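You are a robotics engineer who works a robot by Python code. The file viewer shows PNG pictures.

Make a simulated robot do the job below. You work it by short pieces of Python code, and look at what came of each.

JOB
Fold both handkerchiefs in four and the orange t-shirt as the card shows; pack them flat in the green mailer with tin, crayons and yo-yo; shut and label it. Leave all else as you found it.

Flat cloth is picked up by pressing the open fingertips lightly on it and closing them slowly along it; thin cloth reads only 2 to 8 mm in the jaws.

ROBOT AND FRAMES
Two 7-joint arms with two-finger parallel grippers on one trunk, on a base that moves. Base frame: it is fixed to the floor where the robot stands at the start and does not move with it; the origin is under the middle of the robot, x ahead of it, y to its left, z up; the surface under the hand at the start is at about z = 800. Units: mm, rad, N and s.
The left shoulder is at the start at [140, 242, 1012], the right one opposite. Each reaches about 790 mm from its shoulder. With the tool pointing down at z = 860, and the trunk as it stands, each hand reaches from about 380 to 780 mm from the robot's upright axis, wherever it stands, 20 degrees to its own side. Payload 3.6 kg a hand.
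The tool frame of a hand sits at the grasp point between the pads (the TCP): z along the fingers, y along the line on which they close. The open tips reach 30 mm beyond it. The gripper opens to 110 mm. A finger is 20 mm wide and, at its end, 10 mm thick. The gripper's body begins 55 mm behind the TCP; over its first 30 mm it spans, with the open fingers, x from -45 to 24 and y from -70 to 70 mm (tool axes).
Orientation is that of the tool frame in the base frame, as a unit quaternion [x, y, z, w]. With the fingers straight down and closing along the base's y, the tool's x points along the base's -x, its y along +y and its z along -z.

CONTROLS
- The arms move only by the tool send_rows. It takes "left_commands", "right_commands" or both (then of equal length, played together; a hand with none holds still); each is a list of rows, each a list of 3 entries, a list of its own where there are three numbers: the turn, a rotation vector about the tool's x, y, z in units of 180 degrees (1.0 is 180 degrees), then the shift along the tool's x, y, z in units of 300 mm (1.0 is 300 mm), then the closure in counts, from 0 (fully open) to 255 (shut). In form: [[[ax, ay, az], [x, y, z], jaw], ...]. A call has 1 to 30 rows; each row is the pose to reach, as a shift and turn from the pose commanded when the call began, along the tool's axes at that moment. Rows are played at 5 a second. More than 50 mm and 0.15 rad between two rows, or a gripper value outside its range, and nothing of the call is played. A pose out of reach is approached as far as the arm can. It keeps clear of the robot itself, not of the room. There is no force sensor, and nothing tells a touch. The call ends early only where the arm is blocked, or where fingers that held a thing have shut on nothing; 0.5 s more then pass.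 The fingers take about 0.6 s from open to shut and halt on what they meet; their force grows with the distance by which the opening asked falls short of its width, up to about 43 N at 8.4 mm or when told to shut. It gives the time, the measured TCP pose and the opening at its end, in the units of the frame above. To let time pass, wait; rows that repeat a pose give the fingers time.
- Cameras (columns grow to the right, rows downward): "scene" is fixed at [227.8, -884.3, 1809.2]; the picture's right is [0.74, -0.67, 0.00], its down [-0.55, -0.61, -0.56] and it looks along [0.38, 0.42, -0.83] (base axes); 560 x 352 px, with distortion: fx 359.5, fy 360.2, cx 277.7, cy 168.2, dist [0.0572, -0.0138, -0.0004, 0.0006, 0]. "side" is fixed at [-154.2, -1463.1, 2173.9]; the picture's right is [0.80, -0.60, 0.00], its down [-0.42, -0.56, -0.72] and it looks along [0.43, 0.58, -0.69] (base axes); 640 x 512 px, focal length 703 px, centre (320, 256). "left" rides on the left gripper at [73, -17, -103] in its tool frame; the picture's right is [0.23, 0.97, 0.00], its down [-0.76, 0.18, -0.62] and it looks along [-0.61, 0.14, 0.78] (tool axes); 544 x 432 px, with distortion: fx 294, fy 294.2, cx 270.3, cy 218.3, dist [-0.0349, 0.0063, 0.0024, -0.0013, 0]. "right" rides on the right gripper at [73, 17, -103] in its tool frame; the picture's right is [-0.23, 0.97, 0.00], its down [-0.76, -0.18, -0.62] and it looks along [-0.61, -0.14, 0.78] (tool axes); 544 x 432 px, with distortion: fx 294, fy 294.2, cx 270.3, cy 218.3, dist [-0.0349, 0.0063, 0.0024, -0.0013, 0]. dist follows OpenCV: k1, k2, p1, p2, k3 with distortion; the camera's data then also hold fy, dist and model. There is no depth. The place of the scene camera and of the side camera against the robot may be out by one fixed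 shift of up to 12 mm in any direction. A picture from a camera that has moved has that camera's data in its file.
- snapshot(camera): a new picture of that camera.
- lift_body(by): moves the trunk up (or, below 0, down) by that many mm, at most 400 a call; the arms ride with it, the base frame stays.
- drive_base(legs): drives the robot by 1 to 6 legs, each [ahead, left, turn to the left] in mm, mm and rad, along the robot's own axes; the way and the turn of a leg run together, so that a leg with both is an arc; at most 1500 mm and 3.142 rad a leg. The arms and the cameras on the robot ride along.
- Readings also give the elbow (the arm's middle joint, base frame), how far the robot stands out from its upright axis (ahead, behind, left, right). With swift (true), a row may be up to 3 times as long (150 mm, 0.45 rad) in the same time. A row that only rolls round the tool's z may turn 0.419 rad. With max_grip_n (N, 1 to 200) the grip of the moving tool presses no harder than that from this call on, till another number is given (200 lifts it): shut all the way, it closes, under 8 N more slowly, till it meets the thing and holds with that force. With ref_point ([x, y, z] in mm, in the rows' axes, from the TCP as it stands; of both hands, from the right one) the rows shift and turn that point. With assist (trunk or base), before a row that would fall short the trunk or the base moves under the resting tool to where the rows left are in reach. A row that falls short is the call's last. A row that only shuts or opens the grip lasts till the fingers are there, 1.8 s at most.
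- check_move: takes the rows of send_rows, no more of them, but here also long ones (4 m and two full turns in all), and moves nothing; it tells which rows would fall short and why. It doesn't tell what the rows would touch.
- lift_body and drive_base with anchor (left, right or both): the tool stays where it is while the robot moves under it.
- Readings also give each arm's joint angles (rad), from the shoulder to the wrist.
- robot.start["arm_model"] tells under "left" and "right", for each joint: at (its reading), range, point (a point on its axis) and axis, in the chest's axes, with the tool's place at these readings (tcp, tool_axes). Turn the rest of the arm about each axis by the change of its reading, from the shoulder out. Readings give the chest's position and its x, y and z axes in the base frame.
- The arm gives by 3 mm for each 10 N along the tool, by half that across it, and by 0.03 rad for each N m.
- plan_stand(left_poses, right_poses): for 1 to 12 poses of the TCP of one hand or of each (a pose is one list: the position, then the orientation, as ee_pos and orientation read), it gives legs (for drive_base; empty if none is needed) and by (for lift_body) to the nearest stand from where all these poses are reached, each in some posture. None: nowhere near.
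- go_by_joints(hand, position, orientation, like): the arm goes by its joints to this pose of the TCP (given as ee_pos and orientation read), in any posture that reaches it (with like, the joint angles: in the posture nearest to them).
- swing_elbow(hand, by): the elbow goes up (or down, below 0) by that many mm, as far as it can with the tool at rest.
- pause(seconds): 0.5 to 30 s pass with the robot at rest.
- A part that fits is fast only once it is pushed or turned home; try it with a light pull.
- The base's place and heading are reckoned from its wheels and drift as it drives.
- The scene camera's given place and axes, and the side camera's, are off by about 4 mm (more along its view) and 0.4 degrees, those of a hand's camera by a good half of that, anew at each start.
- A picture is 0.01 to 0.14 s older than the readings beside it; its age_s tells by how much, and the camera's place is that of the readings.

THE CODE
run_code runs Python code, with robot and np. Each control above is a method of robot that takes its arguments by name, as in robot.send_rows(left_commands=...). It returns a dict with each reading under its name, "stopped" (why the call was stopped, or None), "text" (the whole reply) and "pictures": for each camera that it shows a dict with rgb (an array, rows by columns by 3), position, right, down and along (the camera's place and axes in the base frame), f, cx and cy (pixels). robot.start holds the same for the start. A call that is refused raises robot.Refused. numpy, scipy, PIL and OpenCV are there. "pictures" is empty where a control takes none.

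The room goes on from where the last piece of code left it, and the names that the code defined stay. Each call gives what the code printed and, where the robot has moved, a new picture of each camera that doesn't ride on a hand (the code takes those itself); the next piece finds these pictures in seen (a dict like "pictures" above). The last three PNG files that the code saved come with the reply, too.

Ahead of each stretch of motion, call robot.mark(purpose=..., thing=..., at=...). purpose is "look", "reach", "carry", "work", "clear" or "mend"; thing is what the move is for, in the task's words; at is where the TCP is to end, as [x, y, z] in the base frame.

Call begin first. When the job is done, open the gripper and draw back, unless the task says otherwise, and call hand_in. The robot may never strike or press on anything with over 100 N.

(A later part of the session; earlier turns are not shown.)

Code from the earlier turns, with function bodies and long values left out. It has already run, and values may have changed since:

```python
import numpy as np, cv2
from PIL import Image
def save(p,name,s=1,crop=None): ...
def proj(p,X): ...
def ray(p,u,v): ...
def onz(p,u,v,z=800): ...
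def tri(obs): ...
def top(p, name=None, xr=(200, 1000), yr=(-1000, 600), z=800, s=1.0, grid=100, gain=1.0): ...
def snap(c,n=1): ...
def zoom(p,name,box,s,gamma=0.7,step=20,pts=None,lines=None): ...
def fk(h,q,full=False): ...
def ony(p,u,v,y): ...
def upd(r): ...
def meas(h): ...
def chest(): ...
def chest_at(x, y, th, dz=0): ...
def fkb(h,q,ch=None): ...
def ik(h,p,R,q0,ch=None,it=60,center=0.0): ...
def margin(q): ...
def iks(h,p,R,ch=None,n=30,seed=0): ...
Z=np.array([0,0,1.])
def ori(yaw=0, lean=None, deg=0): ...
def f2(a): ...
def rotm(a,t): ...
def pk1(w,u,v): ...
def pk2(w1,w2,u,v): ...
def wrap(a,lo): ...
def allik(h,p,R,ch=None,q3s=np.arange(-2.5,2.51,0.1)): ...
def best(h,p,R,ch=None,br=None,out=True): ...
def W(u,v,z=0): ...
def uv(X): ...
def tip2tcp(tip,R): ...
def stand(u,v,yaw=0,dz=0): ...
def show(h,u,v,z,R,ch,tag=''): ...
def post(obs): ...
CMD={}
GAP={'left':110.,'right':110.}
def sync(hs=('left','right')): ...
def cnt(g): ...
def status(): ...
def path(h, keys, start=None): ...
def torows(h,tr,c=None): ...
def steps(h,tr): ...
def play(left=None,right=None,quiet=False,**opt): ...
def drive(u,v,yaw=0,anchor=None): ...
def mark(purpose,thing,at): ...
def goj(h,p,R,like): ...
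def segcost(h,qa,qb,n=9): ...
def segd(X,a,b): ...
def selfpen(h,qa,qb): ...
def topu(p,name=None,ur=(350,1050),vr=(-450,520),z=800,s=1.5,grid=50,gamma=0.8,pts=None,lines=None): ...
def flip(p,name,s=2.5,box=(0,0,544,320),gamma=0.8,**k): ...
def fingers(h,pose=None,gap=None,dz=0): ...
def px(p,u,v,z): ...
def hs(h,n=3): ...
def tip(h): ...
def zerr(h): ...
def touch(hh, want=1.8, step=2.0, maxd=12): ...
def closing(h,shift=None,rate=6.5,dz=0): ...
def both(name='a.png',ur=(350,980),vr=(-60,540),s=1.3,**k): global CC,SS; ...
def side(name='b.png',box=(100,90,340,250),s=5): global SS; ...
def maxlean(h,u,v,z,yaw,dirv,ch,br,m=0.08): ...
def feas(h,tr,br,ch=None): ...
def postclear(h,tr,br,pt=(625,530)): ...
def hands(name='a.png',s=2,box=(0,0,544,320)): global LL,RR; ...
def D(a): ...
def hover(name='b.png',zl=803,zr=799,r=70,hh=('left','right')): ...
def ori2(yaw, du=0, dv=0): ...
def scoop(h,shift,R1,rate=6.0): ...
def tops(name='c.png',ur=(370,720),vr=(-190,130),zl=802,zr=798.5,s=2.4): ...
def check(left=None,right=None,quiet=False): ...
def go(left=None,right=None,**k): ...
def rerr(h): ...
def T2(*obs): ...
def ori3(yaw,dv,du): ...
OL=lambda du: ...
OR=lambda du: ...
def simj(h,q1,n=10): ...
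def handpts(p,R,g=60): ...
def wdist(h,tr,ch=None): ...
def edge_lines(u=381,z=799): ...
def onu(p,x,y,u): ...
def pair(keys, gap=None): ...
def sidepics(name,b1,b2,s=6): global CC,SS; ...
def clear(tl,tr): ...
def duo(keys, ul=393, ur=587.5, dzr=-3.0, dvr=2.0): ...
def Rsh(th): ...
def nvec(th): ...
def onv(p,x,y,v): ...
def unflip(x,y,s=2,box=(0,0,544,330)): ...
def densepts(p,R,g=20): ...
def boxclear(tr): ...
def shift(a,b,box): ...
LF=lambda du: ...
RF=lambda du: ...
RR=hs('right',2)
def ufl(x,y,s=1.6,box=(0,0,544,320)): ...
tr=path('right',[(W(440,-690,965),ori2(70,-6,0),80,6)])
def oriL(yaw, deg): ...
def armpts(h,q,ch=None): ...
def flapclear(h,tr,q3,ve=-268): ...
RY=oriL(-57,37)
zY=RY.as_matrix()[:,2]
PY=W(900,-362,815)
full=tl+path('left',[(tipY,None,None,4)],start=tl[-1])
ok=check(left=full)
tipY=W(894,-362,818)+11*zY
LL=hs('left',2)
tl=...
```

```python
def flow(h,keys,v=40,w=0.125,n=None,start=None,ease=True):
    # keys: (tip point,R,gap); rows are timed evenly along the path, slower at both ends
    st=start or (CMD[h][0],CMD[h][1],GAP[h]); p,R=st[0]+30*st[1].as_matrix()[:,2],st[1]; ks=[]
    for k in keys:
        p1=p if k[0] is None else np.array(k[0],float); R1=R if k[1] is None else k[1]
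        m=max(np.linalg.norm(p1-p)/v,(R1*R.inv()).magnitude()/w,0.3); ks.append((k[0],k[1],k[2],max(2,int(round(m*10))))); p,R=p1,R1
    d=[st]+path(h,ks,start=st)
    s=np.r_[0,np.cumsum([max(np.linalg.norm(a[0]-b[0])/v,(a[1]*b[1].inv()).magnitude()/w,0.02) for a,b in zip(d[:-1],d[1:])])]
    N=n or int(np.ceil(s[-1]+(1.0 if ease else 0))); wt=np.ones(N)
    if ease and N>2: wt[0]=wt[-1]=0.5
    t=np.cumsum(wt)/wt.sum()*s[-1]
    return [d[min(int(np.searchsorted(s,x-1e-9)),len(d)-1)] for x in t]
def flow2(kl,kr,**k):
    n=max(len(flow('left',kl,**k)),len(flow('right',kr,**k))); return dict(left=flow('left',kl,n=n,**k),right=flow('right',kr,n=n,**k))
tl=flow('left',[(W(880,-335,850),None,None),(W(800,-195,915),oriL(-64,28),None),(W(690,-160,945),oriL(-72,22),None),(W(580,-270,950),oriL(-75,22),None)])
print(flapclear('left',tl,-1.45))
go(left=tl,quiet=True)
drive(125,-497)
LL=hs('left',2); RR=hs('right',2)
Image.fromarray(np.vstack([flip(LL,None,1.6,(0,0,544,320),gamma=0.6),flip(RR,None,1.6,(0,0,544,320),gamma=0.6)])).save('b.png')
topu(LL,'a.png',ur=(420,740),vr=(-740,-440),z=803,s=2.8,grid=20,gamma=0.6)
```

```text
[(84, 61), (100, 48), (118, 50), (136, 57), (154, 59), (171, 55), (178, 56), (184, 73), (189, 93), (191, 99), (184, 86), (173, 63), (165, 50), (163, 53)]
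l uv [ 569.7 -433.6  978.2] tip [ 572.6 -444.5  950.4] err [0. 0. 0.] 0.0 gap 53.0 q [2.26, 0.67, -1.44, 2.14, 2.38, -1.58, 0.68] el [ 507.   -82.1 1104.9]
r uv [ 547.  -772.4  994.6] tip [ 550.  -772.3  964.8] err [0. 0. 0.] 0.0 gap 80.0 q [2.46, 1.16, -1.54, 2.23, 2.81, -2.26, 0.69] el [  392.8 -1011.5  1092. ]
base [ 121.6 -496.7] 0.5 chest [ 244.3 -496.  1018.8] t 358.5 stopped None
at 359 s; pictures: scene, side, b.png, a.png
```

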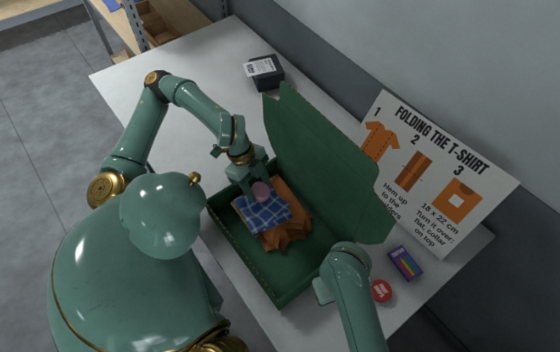

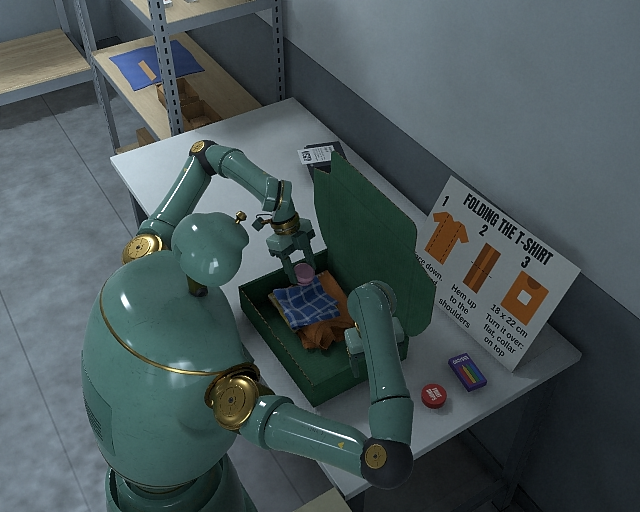

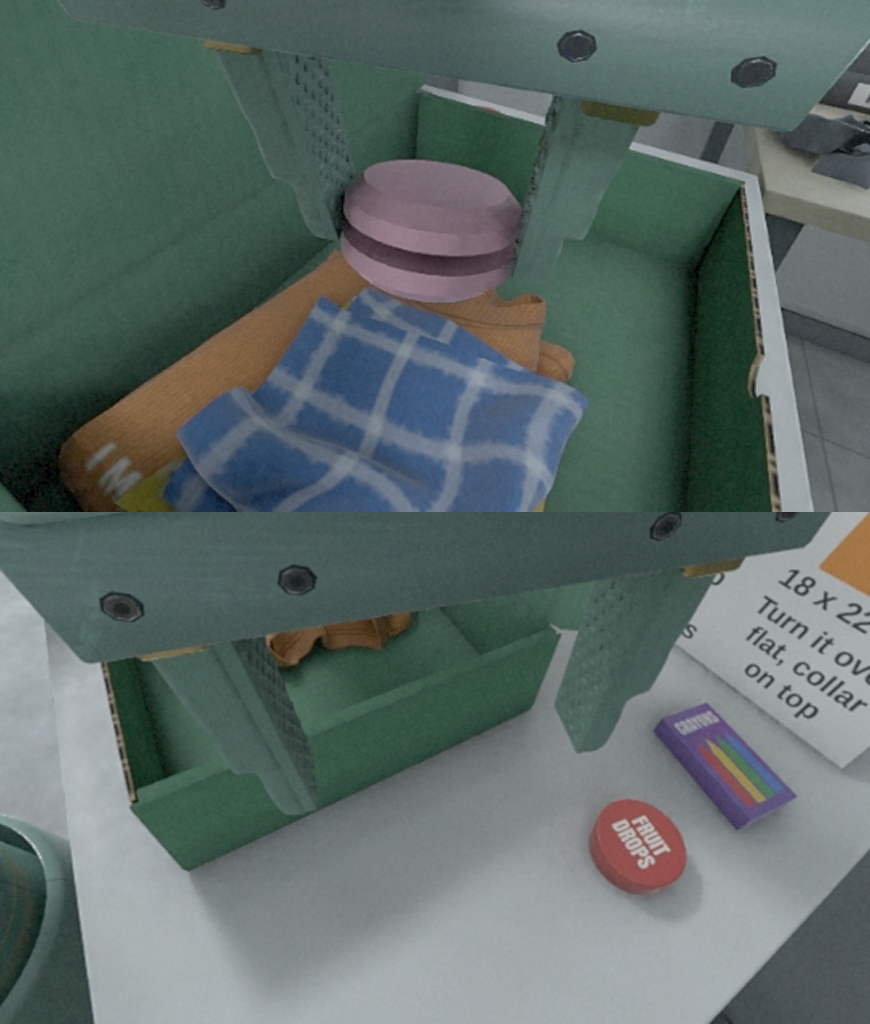

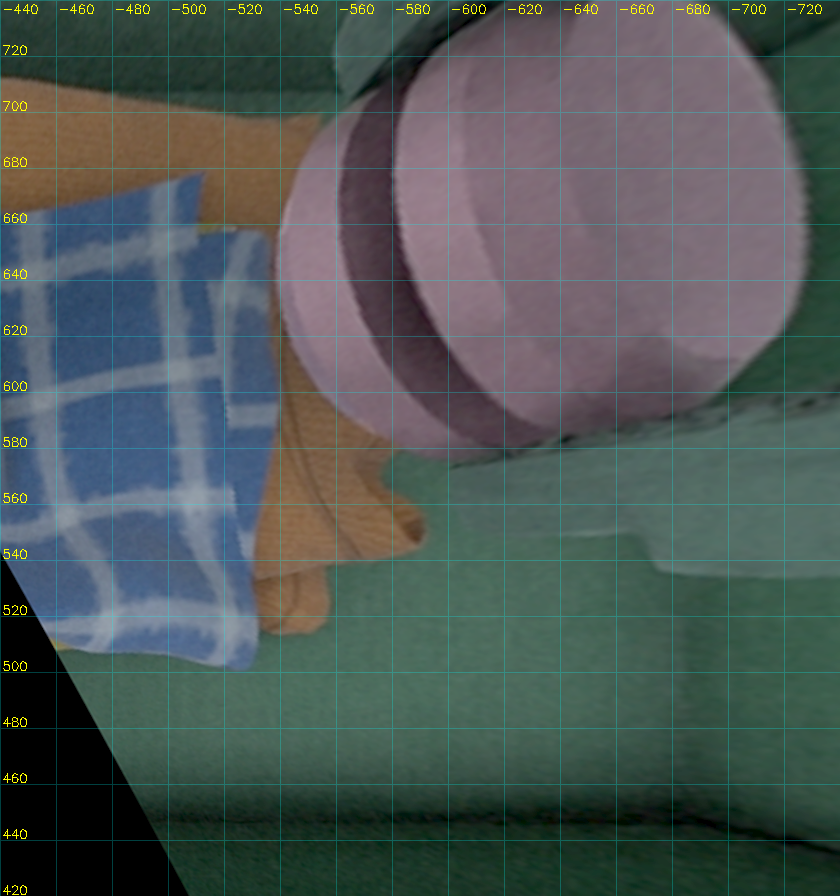

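```python
topu(RR,'a.png',ur=(630,880),vr=(-900,-720),z=815,s=4,grid=10)
BOX=dict(u0=448,u1=706,v0=-682,v1=-345,top=883)
RP=oriL(-75,25); tipP=W(577,-631,825)+11*RP.as_matrix()[:,2]
mark('carry','yo-yo',tip2tcp(tipP,RP))
T=flow2([(W(578,-600,925),RP,None),(tipP+45*Z,None,None),(tipP+3*Z,None,None)],[(W(640,-835,940),ori2(30,-4,0),None),(W(690,-822,885),ori2(0,0,-4),84)],v=32)
print(min(clear(**{'tl':T['left'],'tr':T['right']})),np.array(boxclear([(a[0],a[1],53) for a in T['left']])).min(0),np.array(boxclear(T['right'])).min(0)[:2])
go(**T)
print(zerr('left'))
LL=hs('left',2); RR=hs('right',2)
Image.fromarray(np.vstack([flip(LL,None,1.6,(0,0,544,320),gamma=0.6),flip(RR,None,1.6,(0,0,544,320),gamma=0.6)])).save('b.png')
topu(RR,'c.png',ur=(630,880),vr=(-900,-720),z=815,s=4,grid=10)
```

```text
146 [47 28 58] [120  79]
l uv [ 574.7 -623.4  845.1] tip [ 577.9 -635.6  817.9] err [-0.2 -0.1 -0.1] 0.003 gap 53.0 q [2.0, 0.08, -1.64, 1.83, 1.8, -1.29, 0.85] el [ 573.5 -257.  1039. ]
r uv [ 689.8 -823.9  915.1] tip [ 689.8 -821.9  885.2] err [-0.2  0.2  0.2] 0.004 gap 83.1 q [2.26, 1.02, -1.75, 1.66, 2.48, -2.0, 1.31] el [ 444.5 -986.1 1071.9]
base [ 121.6 -496.8] 0.5 chest [ 244.2 -495.9 1018.9] t 361.4 stopped None
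-0.1
at 361 s; pictures: scene, side, a.png, b.png, c.png
```

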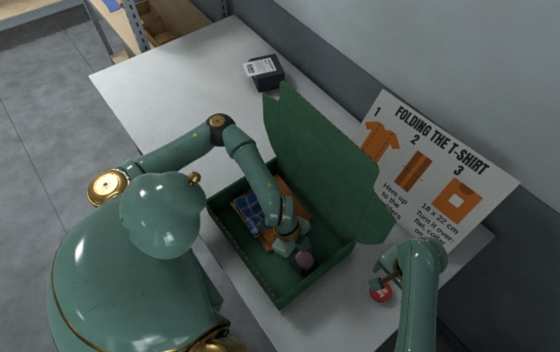

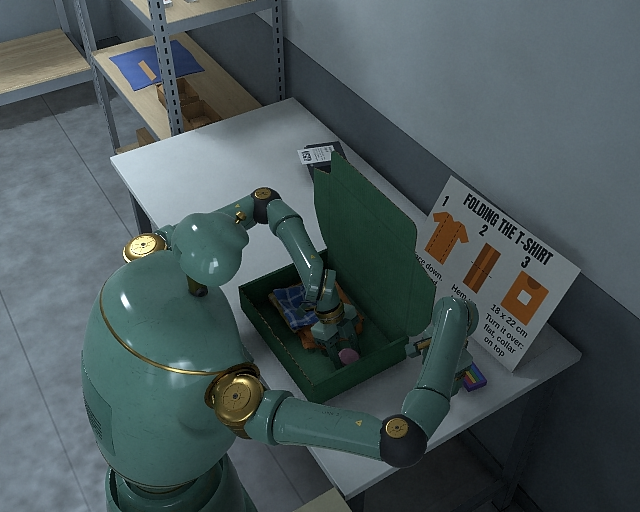

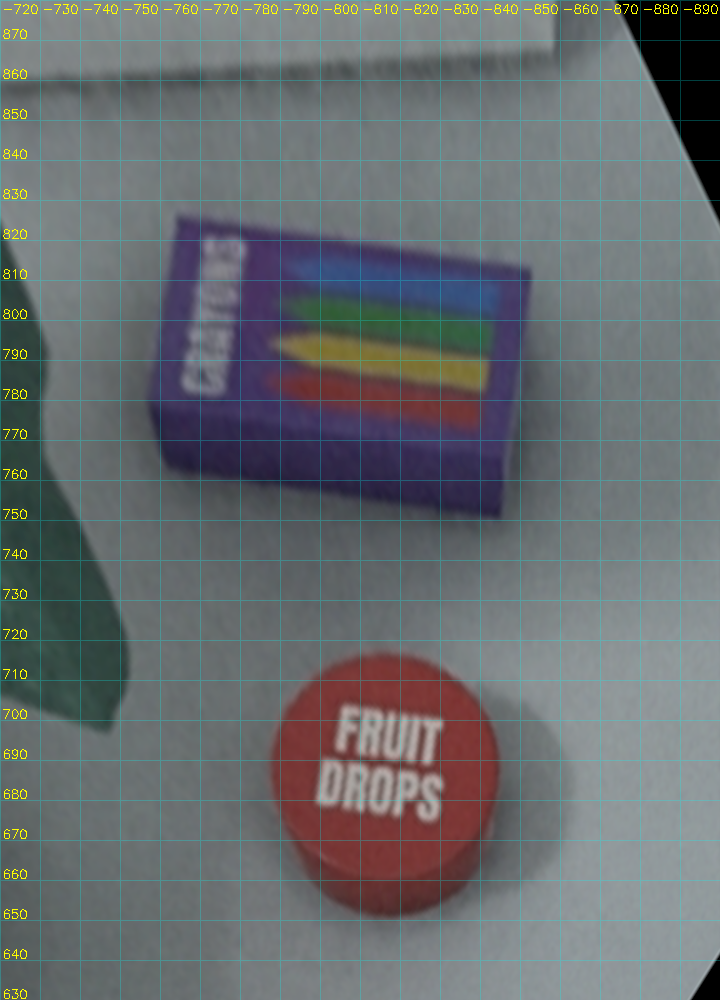

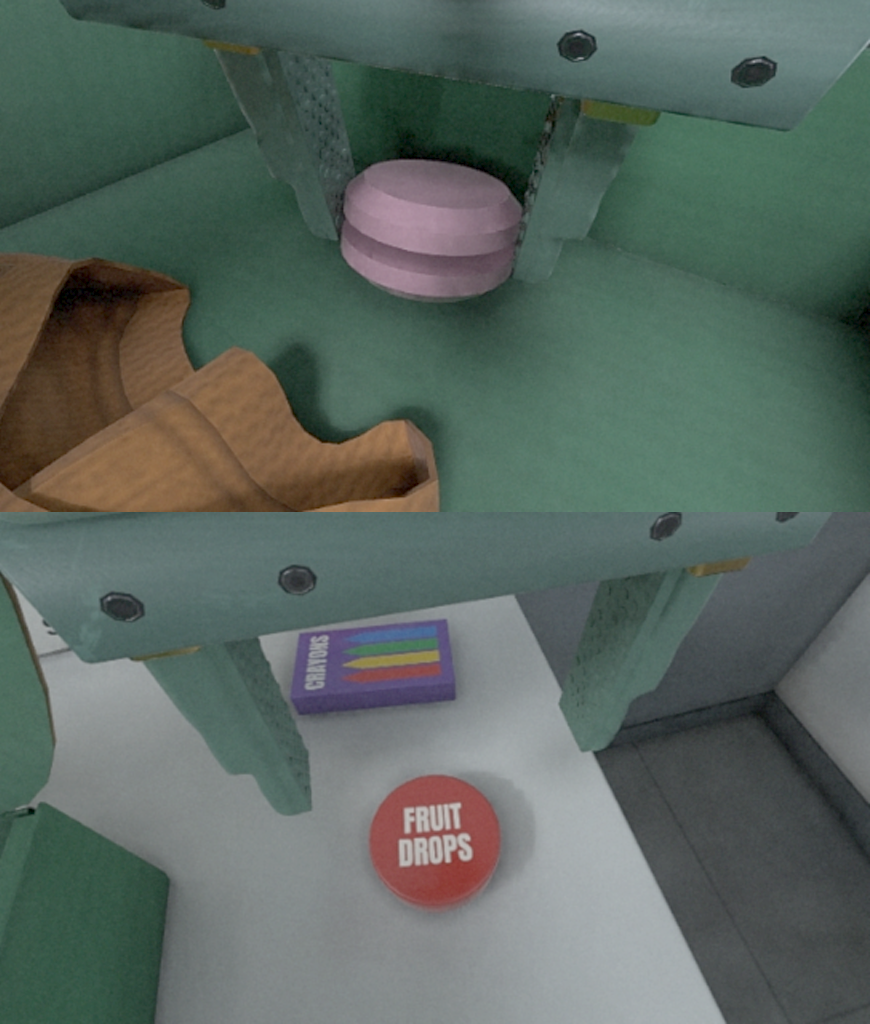

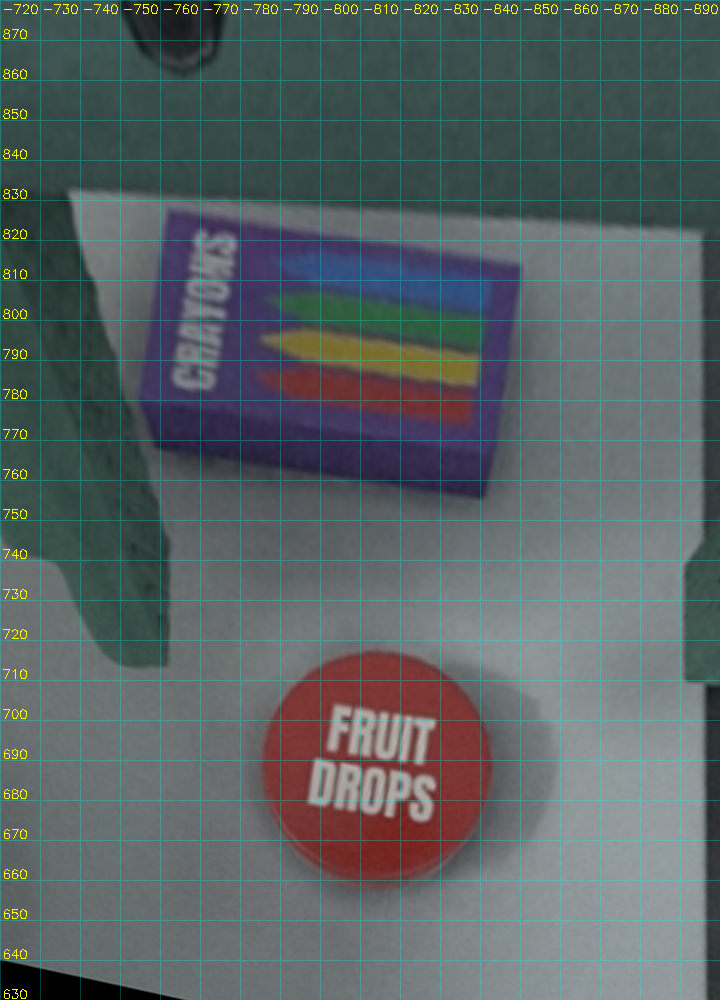

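```python
status()
print(BOX)
pl=hs('left',3); pr=hs('right',3)
from PIL import Image
Image.fromarray(np.hstack([pl['rgb'],pr['rgb']]).astype(np.uint8)).resize((1632,648)).save('h.png')
```

```text
l uv [ 574.7 -623.4  845.1] tip [ 577.9 -635.6  817.9] err [-0.2 -0.1 -0.1] 0.003 gap 53.0 q [2.0, 0.08, -1.64, 1.83, 1.8, -1.29, 0.85] el [ 573.5 -257.  1039. ]
r uv [ 689.8 -823.9  915.1] tip [ 689.8 -821.9  885.2] err [-0.2  0.2  0.2] 0.004 gap 83.1 q [2.26, 1.02, -1.75, 1.66, 2.48, -2.0, 1.31] el [ 444.5 -986.1 1071.9]
base [ 121.6 -496.8] 0.5 chest [ 244.2 -495.9 1018.9] t 361.4 stopped None
{'u0': 448, 'u1': 706, 'v0': -682, 'v1': -345, 'top': 883}
at 361 s; pictures: h.png
```

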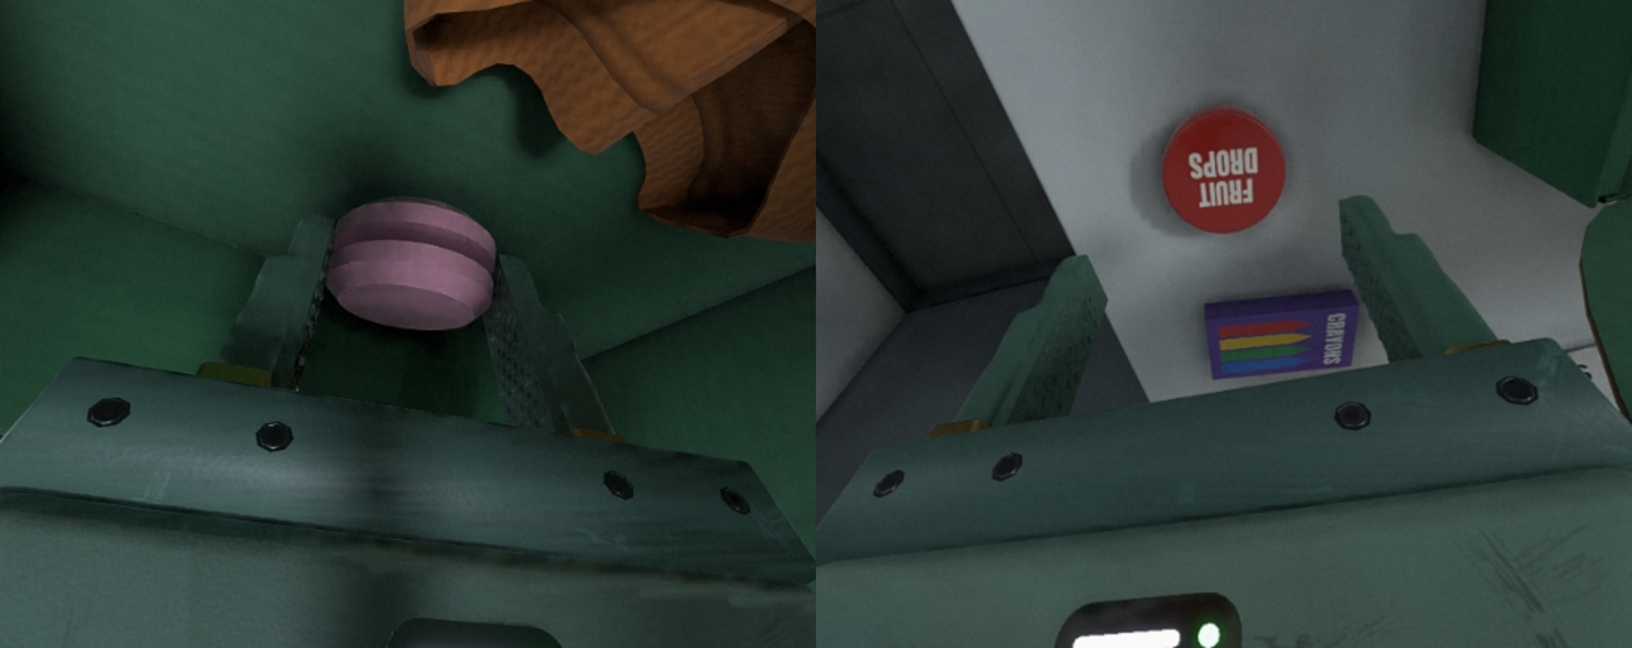

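```python
LL,RR=pl,pr
L=[uv(np.array(l)) for l in fingers('right',CMD['right']) if len(l)==5]
topu(pr,'a.png',ur=(620,880),vr=(-900,-720),z=815,s=4,grid=10,lines=L)
sc=snap('scene',2); sd=snap('side',2)
Image.fromarray(sc['rgb'].astype(np.uint8)).resize((1680,1056),Image.LANCZOS).save('b.png')
Image.fromarray(sd['rgb'].astype(np.uint8)).resize((1280,1024),Image.LANCZOS).save('c.png')
```

```text
at 361 s; pictures: a.png, b.png, c.png
```

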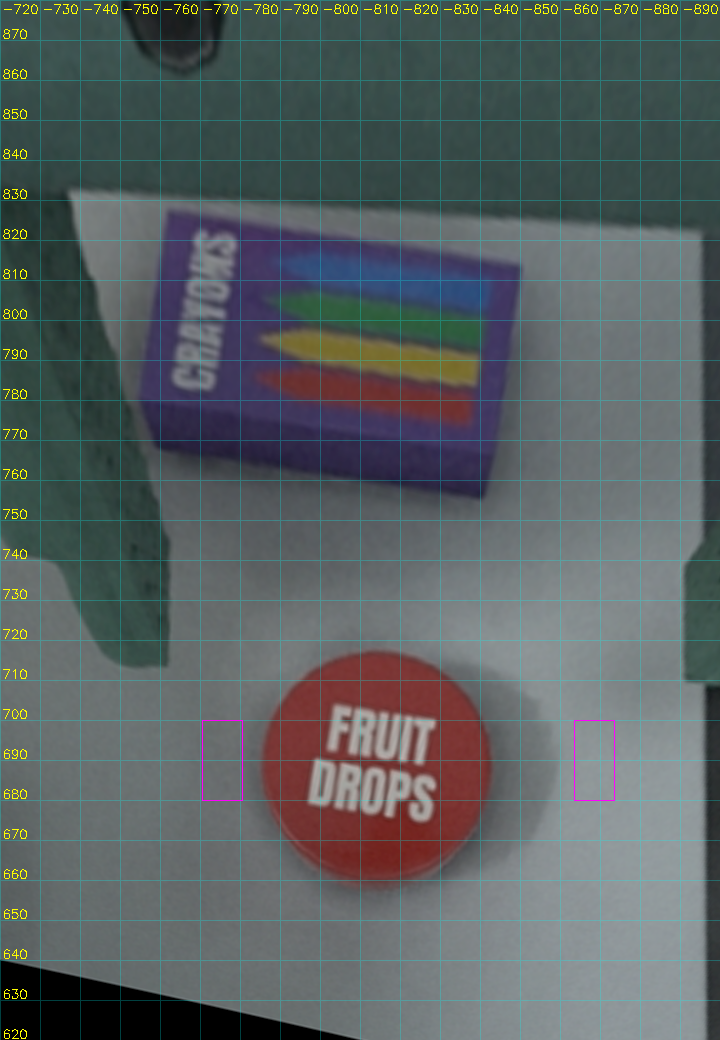

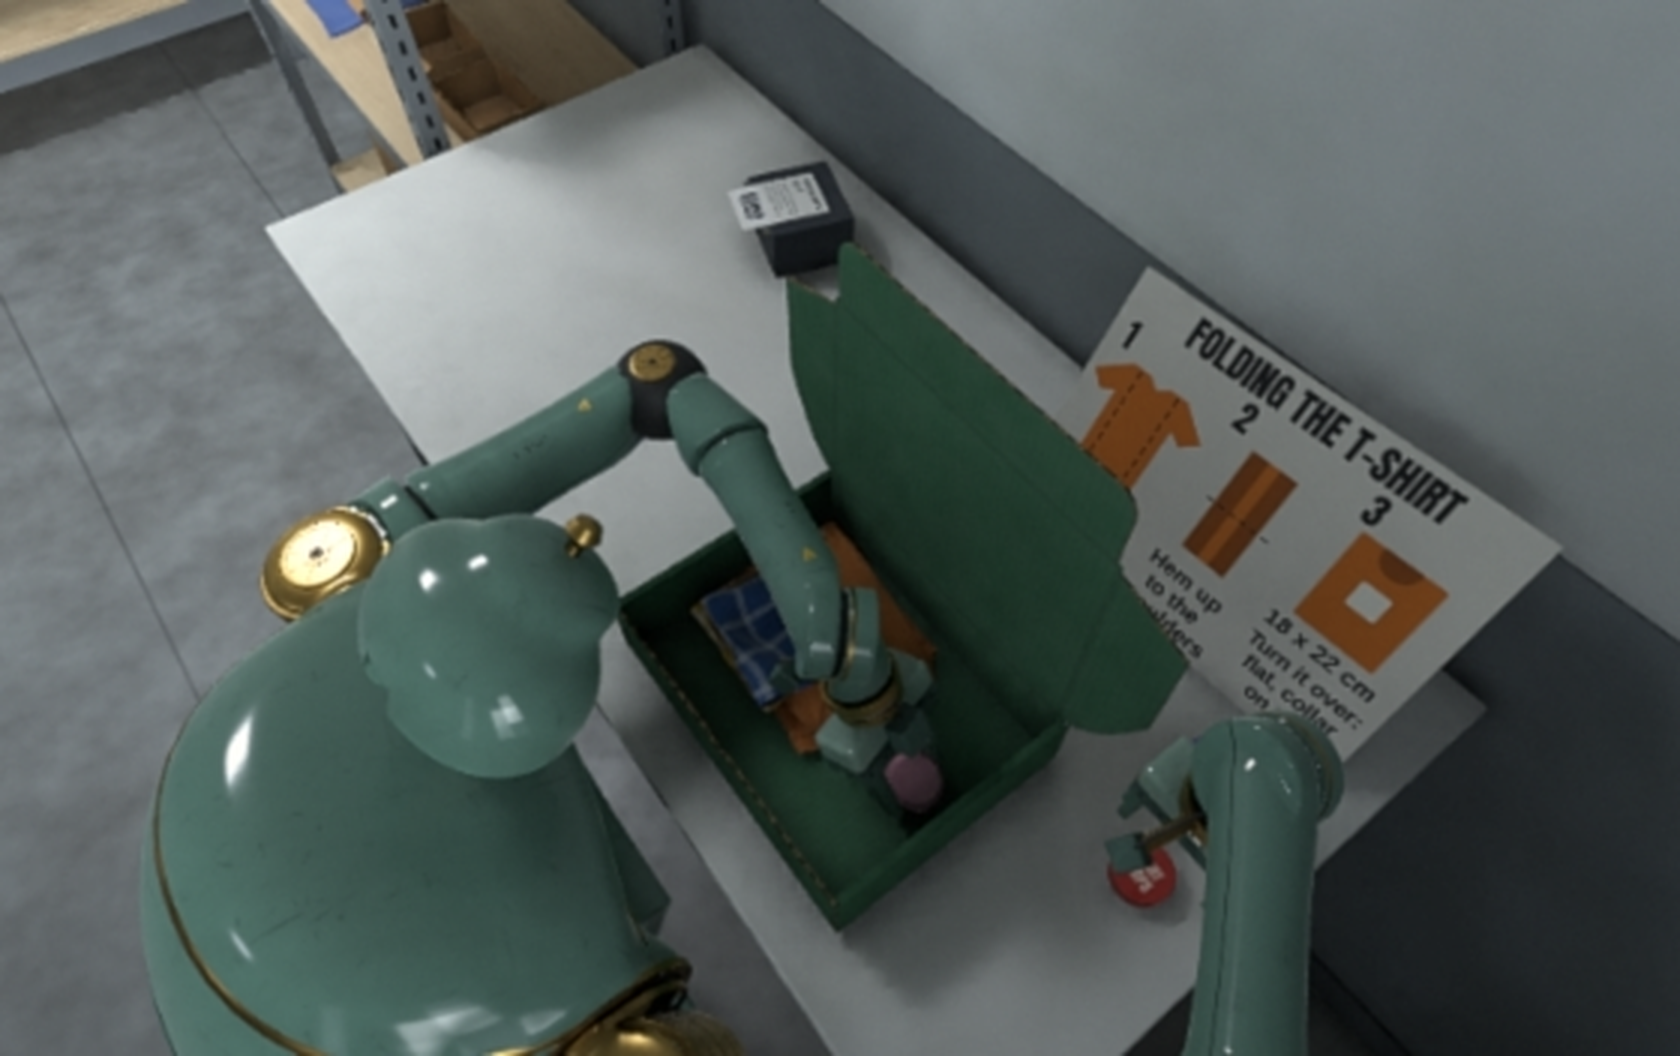

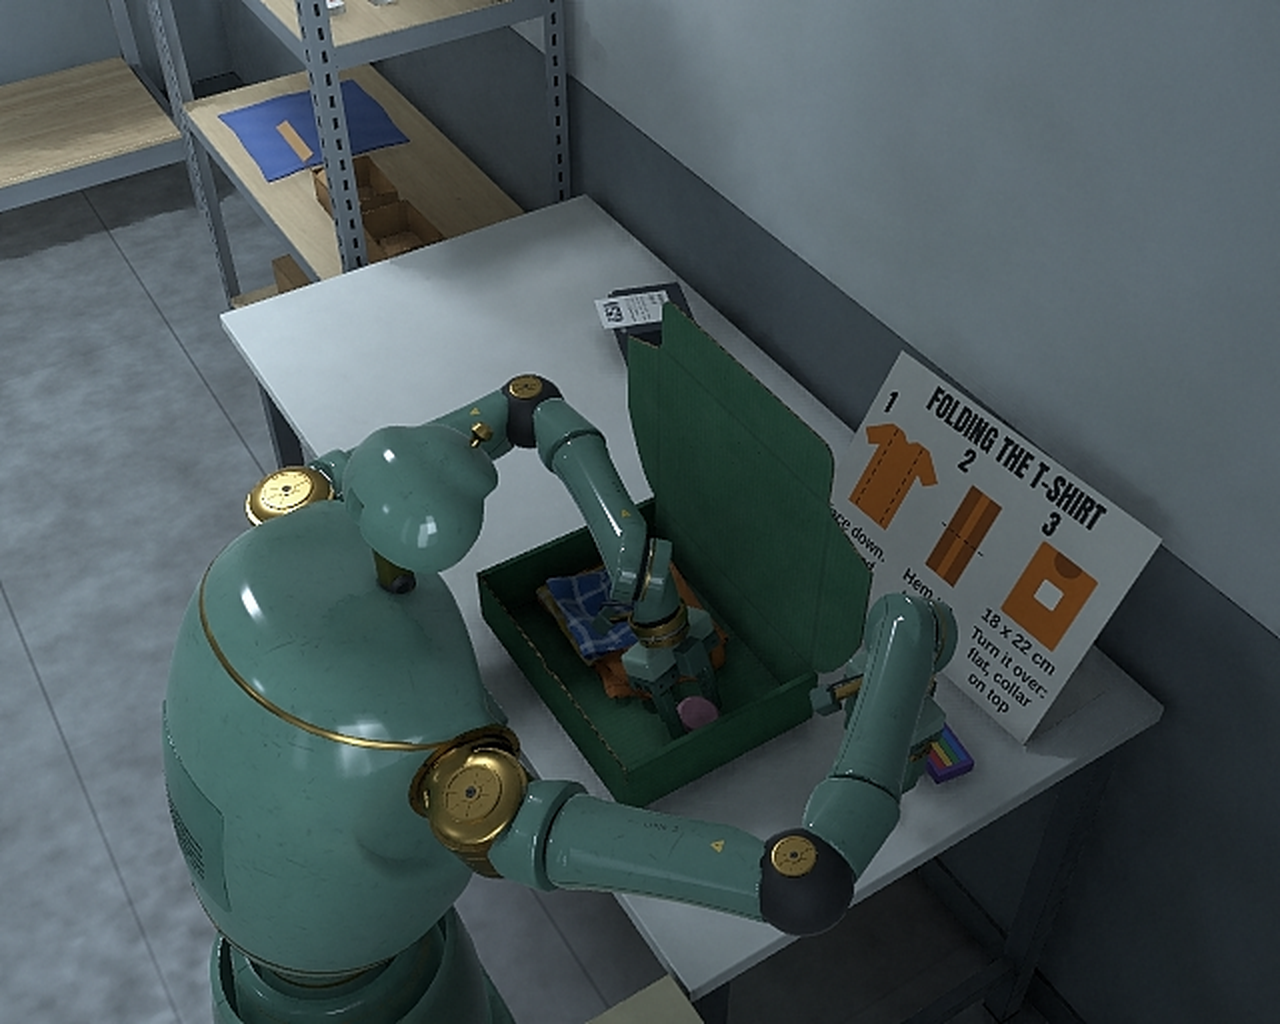

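```python
RT=ori2(0,0,-5.5)
tr=flow('right',[(W(689,-816,803),RT,76)],v=36)
tl=path('left',[(tip('left')-Z*4.5,None,None,len(tr))])
print(len(tr),boxclear(tl))
mark('reach','tin',tr[-1][0])
go(tl,tr)
pl=hs('left',3); pr=hs('right',3)
Image.fromarray(np.hstack([pl['rgb'],pr['rgb']]).astype(np.uint8)).resize((1632,648)).save('h.png')
```

```text
4 [(47, 34, 58), (47, 34, 58), (47, 34, 58), (47, 34, 58)]
l uv [ 574.8 -622.3  844.3] tip [ 578.2 -634.7  817.2] err [-0.1  1.   3.6] 0.009 gap 53.0 q [2.0, 0.08, -1.64, 1.83, 1.79, -1.29, 0.85] el [ 573.5 -254.9 1037.1]
r uv [ 688.5 -818.1  833. ] tip [ 688.5 -815.3  803.1] err [-0.5  0.8  0.1] 0.005 gap 76.0 q [2.06, 1.04, -1.73, 1.72, 2.26, -1.77, 1.21] el [ 445.1 -992.  1034. ]
base [ 121.6 -496.8] 0.5 chest [ 244.  -495.7 1018.9] t 362.6 stopped None
at 363 s; pictures: scene, side, h.png
```

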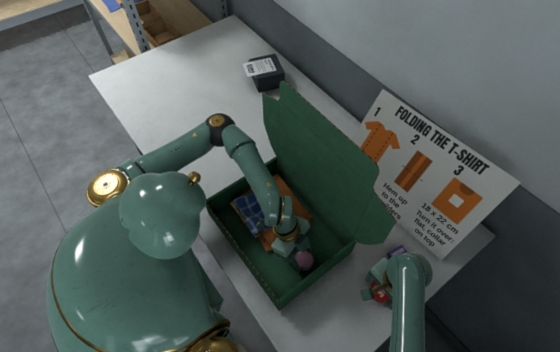

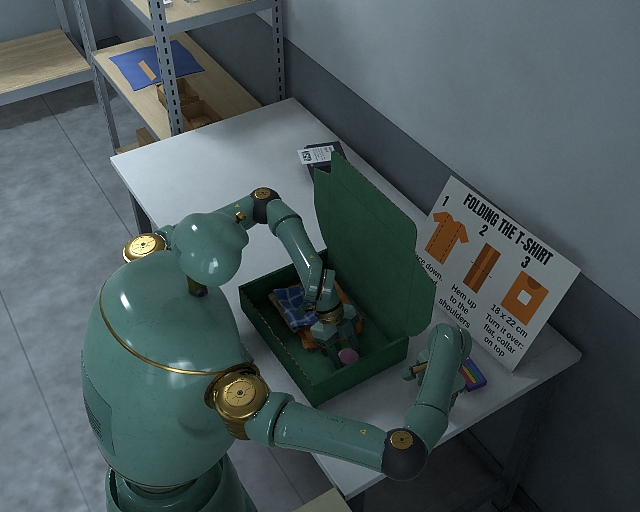

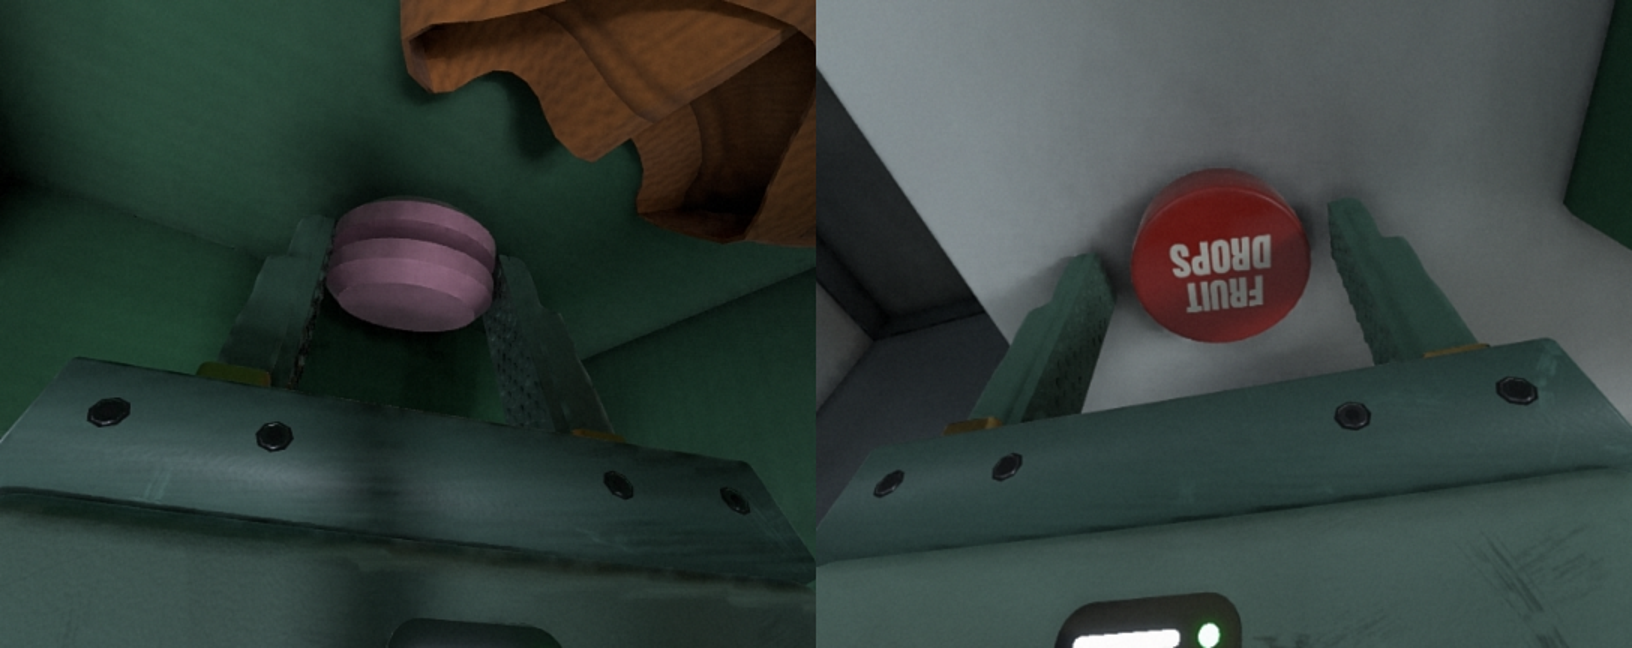

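```python
GAP['left']=53
tl=path('left',[(tip('left')+Z*3.5,None,58,1),(None,None,66,2)])
tr=path('right',[(None,None,62,1),(W(689,-815.5,803),None,54,1),(None,None,0,1)])
mark('reach','tin',tr[-1][0])
go(tl,tr,max_grip_n=15)
pl=hs('left',3); pr=hs('right',3)
Image.fromarray(np.hstack([pl['rgb'],pr['rgb']]).astype(np.uint8)).resize((1632,648)).save('h.png')
```

```text
l uv [ 575.2 -622.6  844.5] tip [ 578.4 -635.   817.3] err [0.2 0.6 0.3] 0.005 gap 66.0 q [2.0, 0.08, -1.64, 1.83, 1.8, -1.29, 0.85] el [ 573.4 -256.  1038. ]
r uv [ 689.2 -818.2  833.2] tip [ 689.1 -815.4  803.3] err [0.2 0.1 0.3] 0.004 gap 56.1 q [2.06, 1.04, -1.73, 1.71, 2.26, -1.77, 1.21] el [ 445.1 -992.  1034. ]
base [ 121.6 -496.8] 0.5 chest [ 244.2 -495.8 1018.9] t 365.4 stopped None
at 365 s; pictures: scene, side, h.png
```

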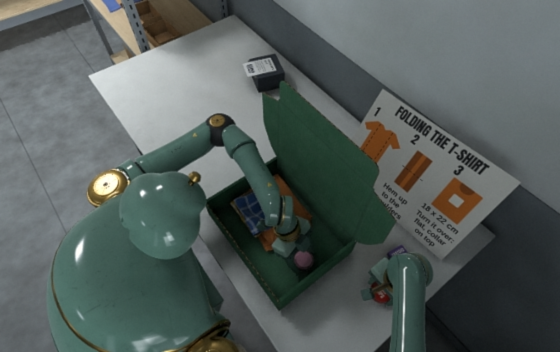

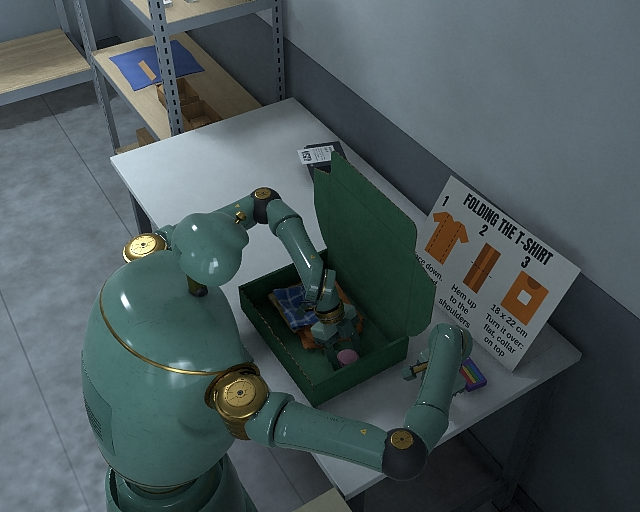

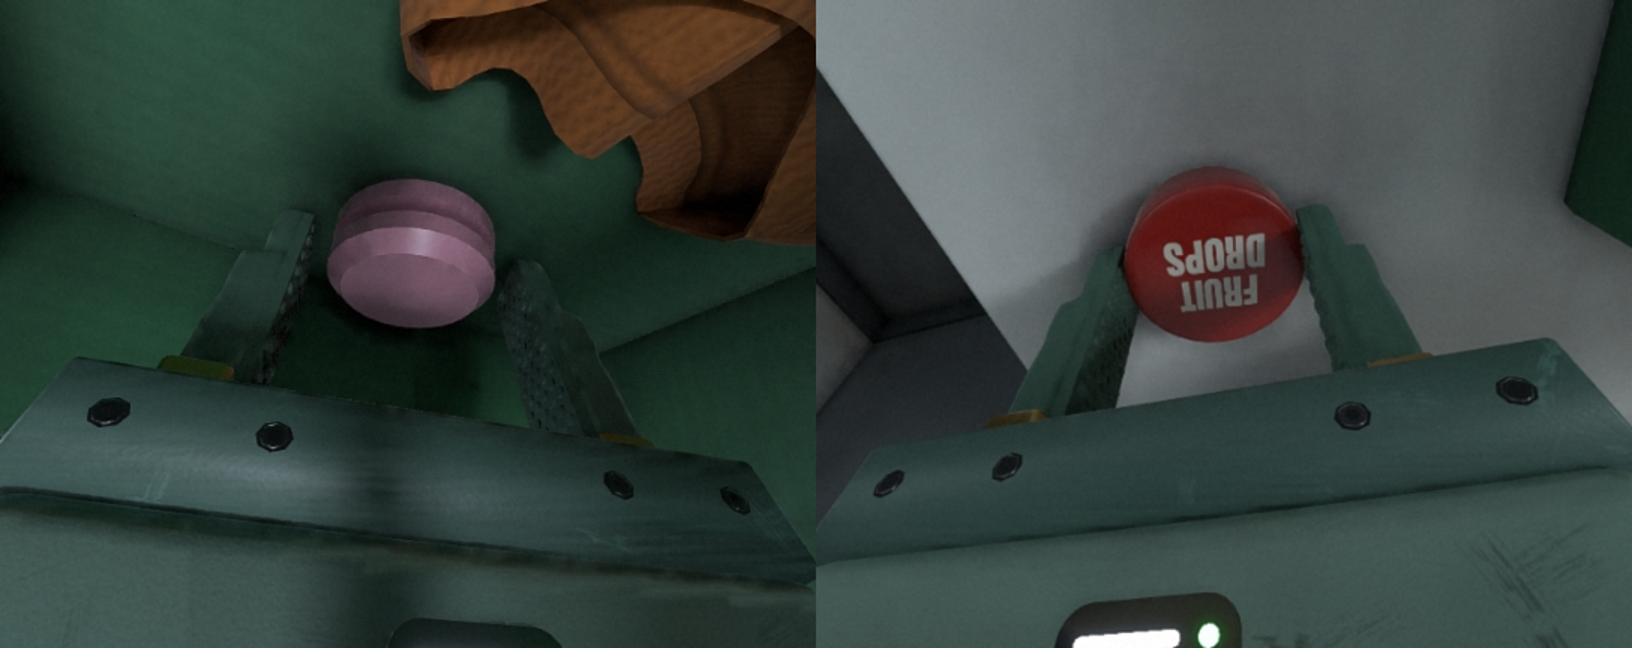

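```python
kl=[(W(574,-615,875),None,None),(W(572,-560,925),None,50),(W(580,-400,940),oriL(-85,15),40),(W(600,-262,935),oriL(-90,10),36)]
kr=[(W(682,-817,835),None,None),(W(650,-805,890),None,None),(W(640,-740,918),ori2(0,0,-3),None),(W(644,-655,912),ori(0),None),(W(648,-626,890),ori(0),None)]
T=flow2(kl,kr,v=42)
print(len(T['left']),clear(T['left'],T['right']))
print(boxclear(T['left'])); 
TR=[(p,R,57) for p,R,g in T['right']]; print(boxclear(TR))
for p,R,g in TR:
    P=densepts(p,R,g); print(uv(p+30*R.as_matrix()[:,2]).round(),int(np.hypot(P[:,0]-703,np.maximum(-750-P[:,1],0)).min()),end='; ')
print(check(**T))
print(flapclear('left',T['left'],-1.64))
```

```text
12 [139, 154, 170, 191, 202, 211, 218, 224, 234, 239, 258, 265]
[(50, 31, 60), (73, 47, 63), (87, 77, 64), (96, 114, 65), (101, 125, 62), (106, 129, 60), (111, 96, 57), (115, 69, 54), (120, 54, 50), (127, 58, 45), (141, 72, 38), (150, 82, 35)]
[(180, 69, -25), (183, 81, -17), (183, 83, -3), (184, 77, 9), (183, 61, 16), (182, 47, 19), (180, 37, 20), (179, 35, 20), (177, 37, 18), (175, 29, 17), (167, 19, 14), (160, 19, 13)]
[ 686. -817.  819.] 8; [ 679. -817.  843.] 6; [ 664. -813.  867.] 6; [ 651. -806.  888.] 6; [ 644. -785.  906.] 13; [ 641. -762.  915.] 16; [ 640. -736.  918.] 17; [ 641. -710.  917.] 17; [ 642. -683.  915.] 15; [ 644. -655.  912.] 14; [ 646. -635.  899.] 11; [ 648. -626.  890.] 10; True
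[(132, 57), (142, 60), (153, 61), (154, 62), (147, 59), (141, 57), (134, 54), (127, 51), (121, 47), (115, 42), (110, 35), (112, 32)]
at 365 s; pictures: scene, side
```

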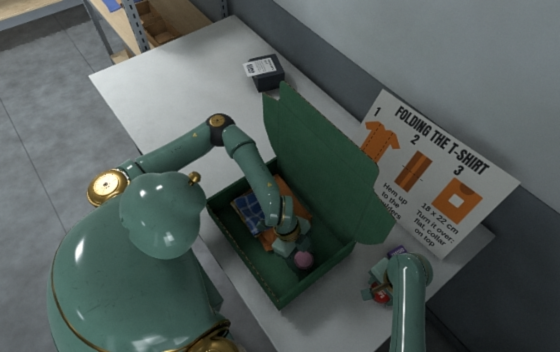

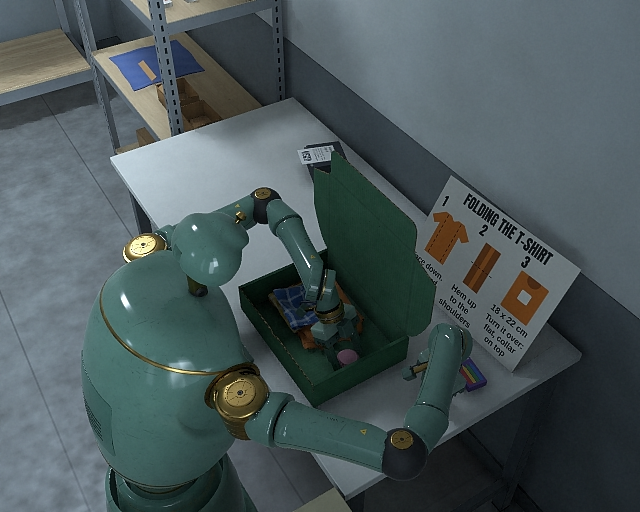

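```python
kl=[(W(574,-615,875),None,None),(W(572,-560,925),None,50),(W(575,-400,940),oriL(-85,15),40),(W(590,-262,935),oriL(-90,10),36)]
RB=ori2(0,-7,0)
kr=[(W(682,-821,830),None,None),(W(648,-810,884),ori2(0,-4,-5.5),None),(W(634,-745,916),ori2(0,-7,-3),None),(W(640,-660,910),RB,None),(W(646,-626,885),RB,None)]
T=flow2(kl,kr,v=42)
TR=[(p,R,57) for p,R,g in T['right']]; print(boxclear(TR))
print([int(np.hypot(P[:,0]-703,np.maximum(-750-P[:,1],0)).min()) for P in [densepts(*a) for a in TR]], min(clear(T['left'],T['right'])))
mark('carry','tin',T['right'][-1][0])
go(**T)
pl=hs('left',3); pr=hs('right',3)
Image.fromarray(np.hstack([pl['rgb'],pr['rgb']]).astype(np.uint8)).resize((1632,648)).save('h.png')
L=[uv(np.array(l)) for l in fingers('right',(CMD['right'][0],CMD['right'][1])) if len(l)==5]
topu(pr,'a.png',ur=(480,740),vr=(-740,-500),z=803,s=4,grid=10,lines=L,gamma=0.6)
```

```text
[(181, 71, -24), (181, 83, -14), (176, 86, 4), (172, 79, 20), (167, 62, 29), (162, 45, 35), (158, 34, 37), (157, 31, 36), (155, 35, 34), (153, 24, 31), (141, 14, 27), (137, 18, 25)]
[10, 8, 5, 17, 26, 32, 34, 33, 31, 28, 24, 22] 142
l uv [ 590.2 -255.8  964.7] tip [ 590.2 -261.2  935.2] err [0.2 1.  0.2] 0.006 gap 35.6 q [2.26, 1.06, -1.5, 2.06, 2.67, -2.03, 0.17] el [ 427.3    4.3 1075. ]
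r uv [ 641.6 -625.5  914.9] tip [ 645.2 -625.4  885.1] err [-0.8  0.5  0.1] 0.003 gap 56.1 q [2.32, 0.63, -1.75, 1.96, 2.33, -1.77, 1.86] el [ 514.  -895.4 1114. ]
base [ 121.6 -496.8] 0.5 chest [ 244.2 -495.7 1019. ] t 368.3 stopped None
at 368 s; pictures: scene, side, h.png, a.png
```

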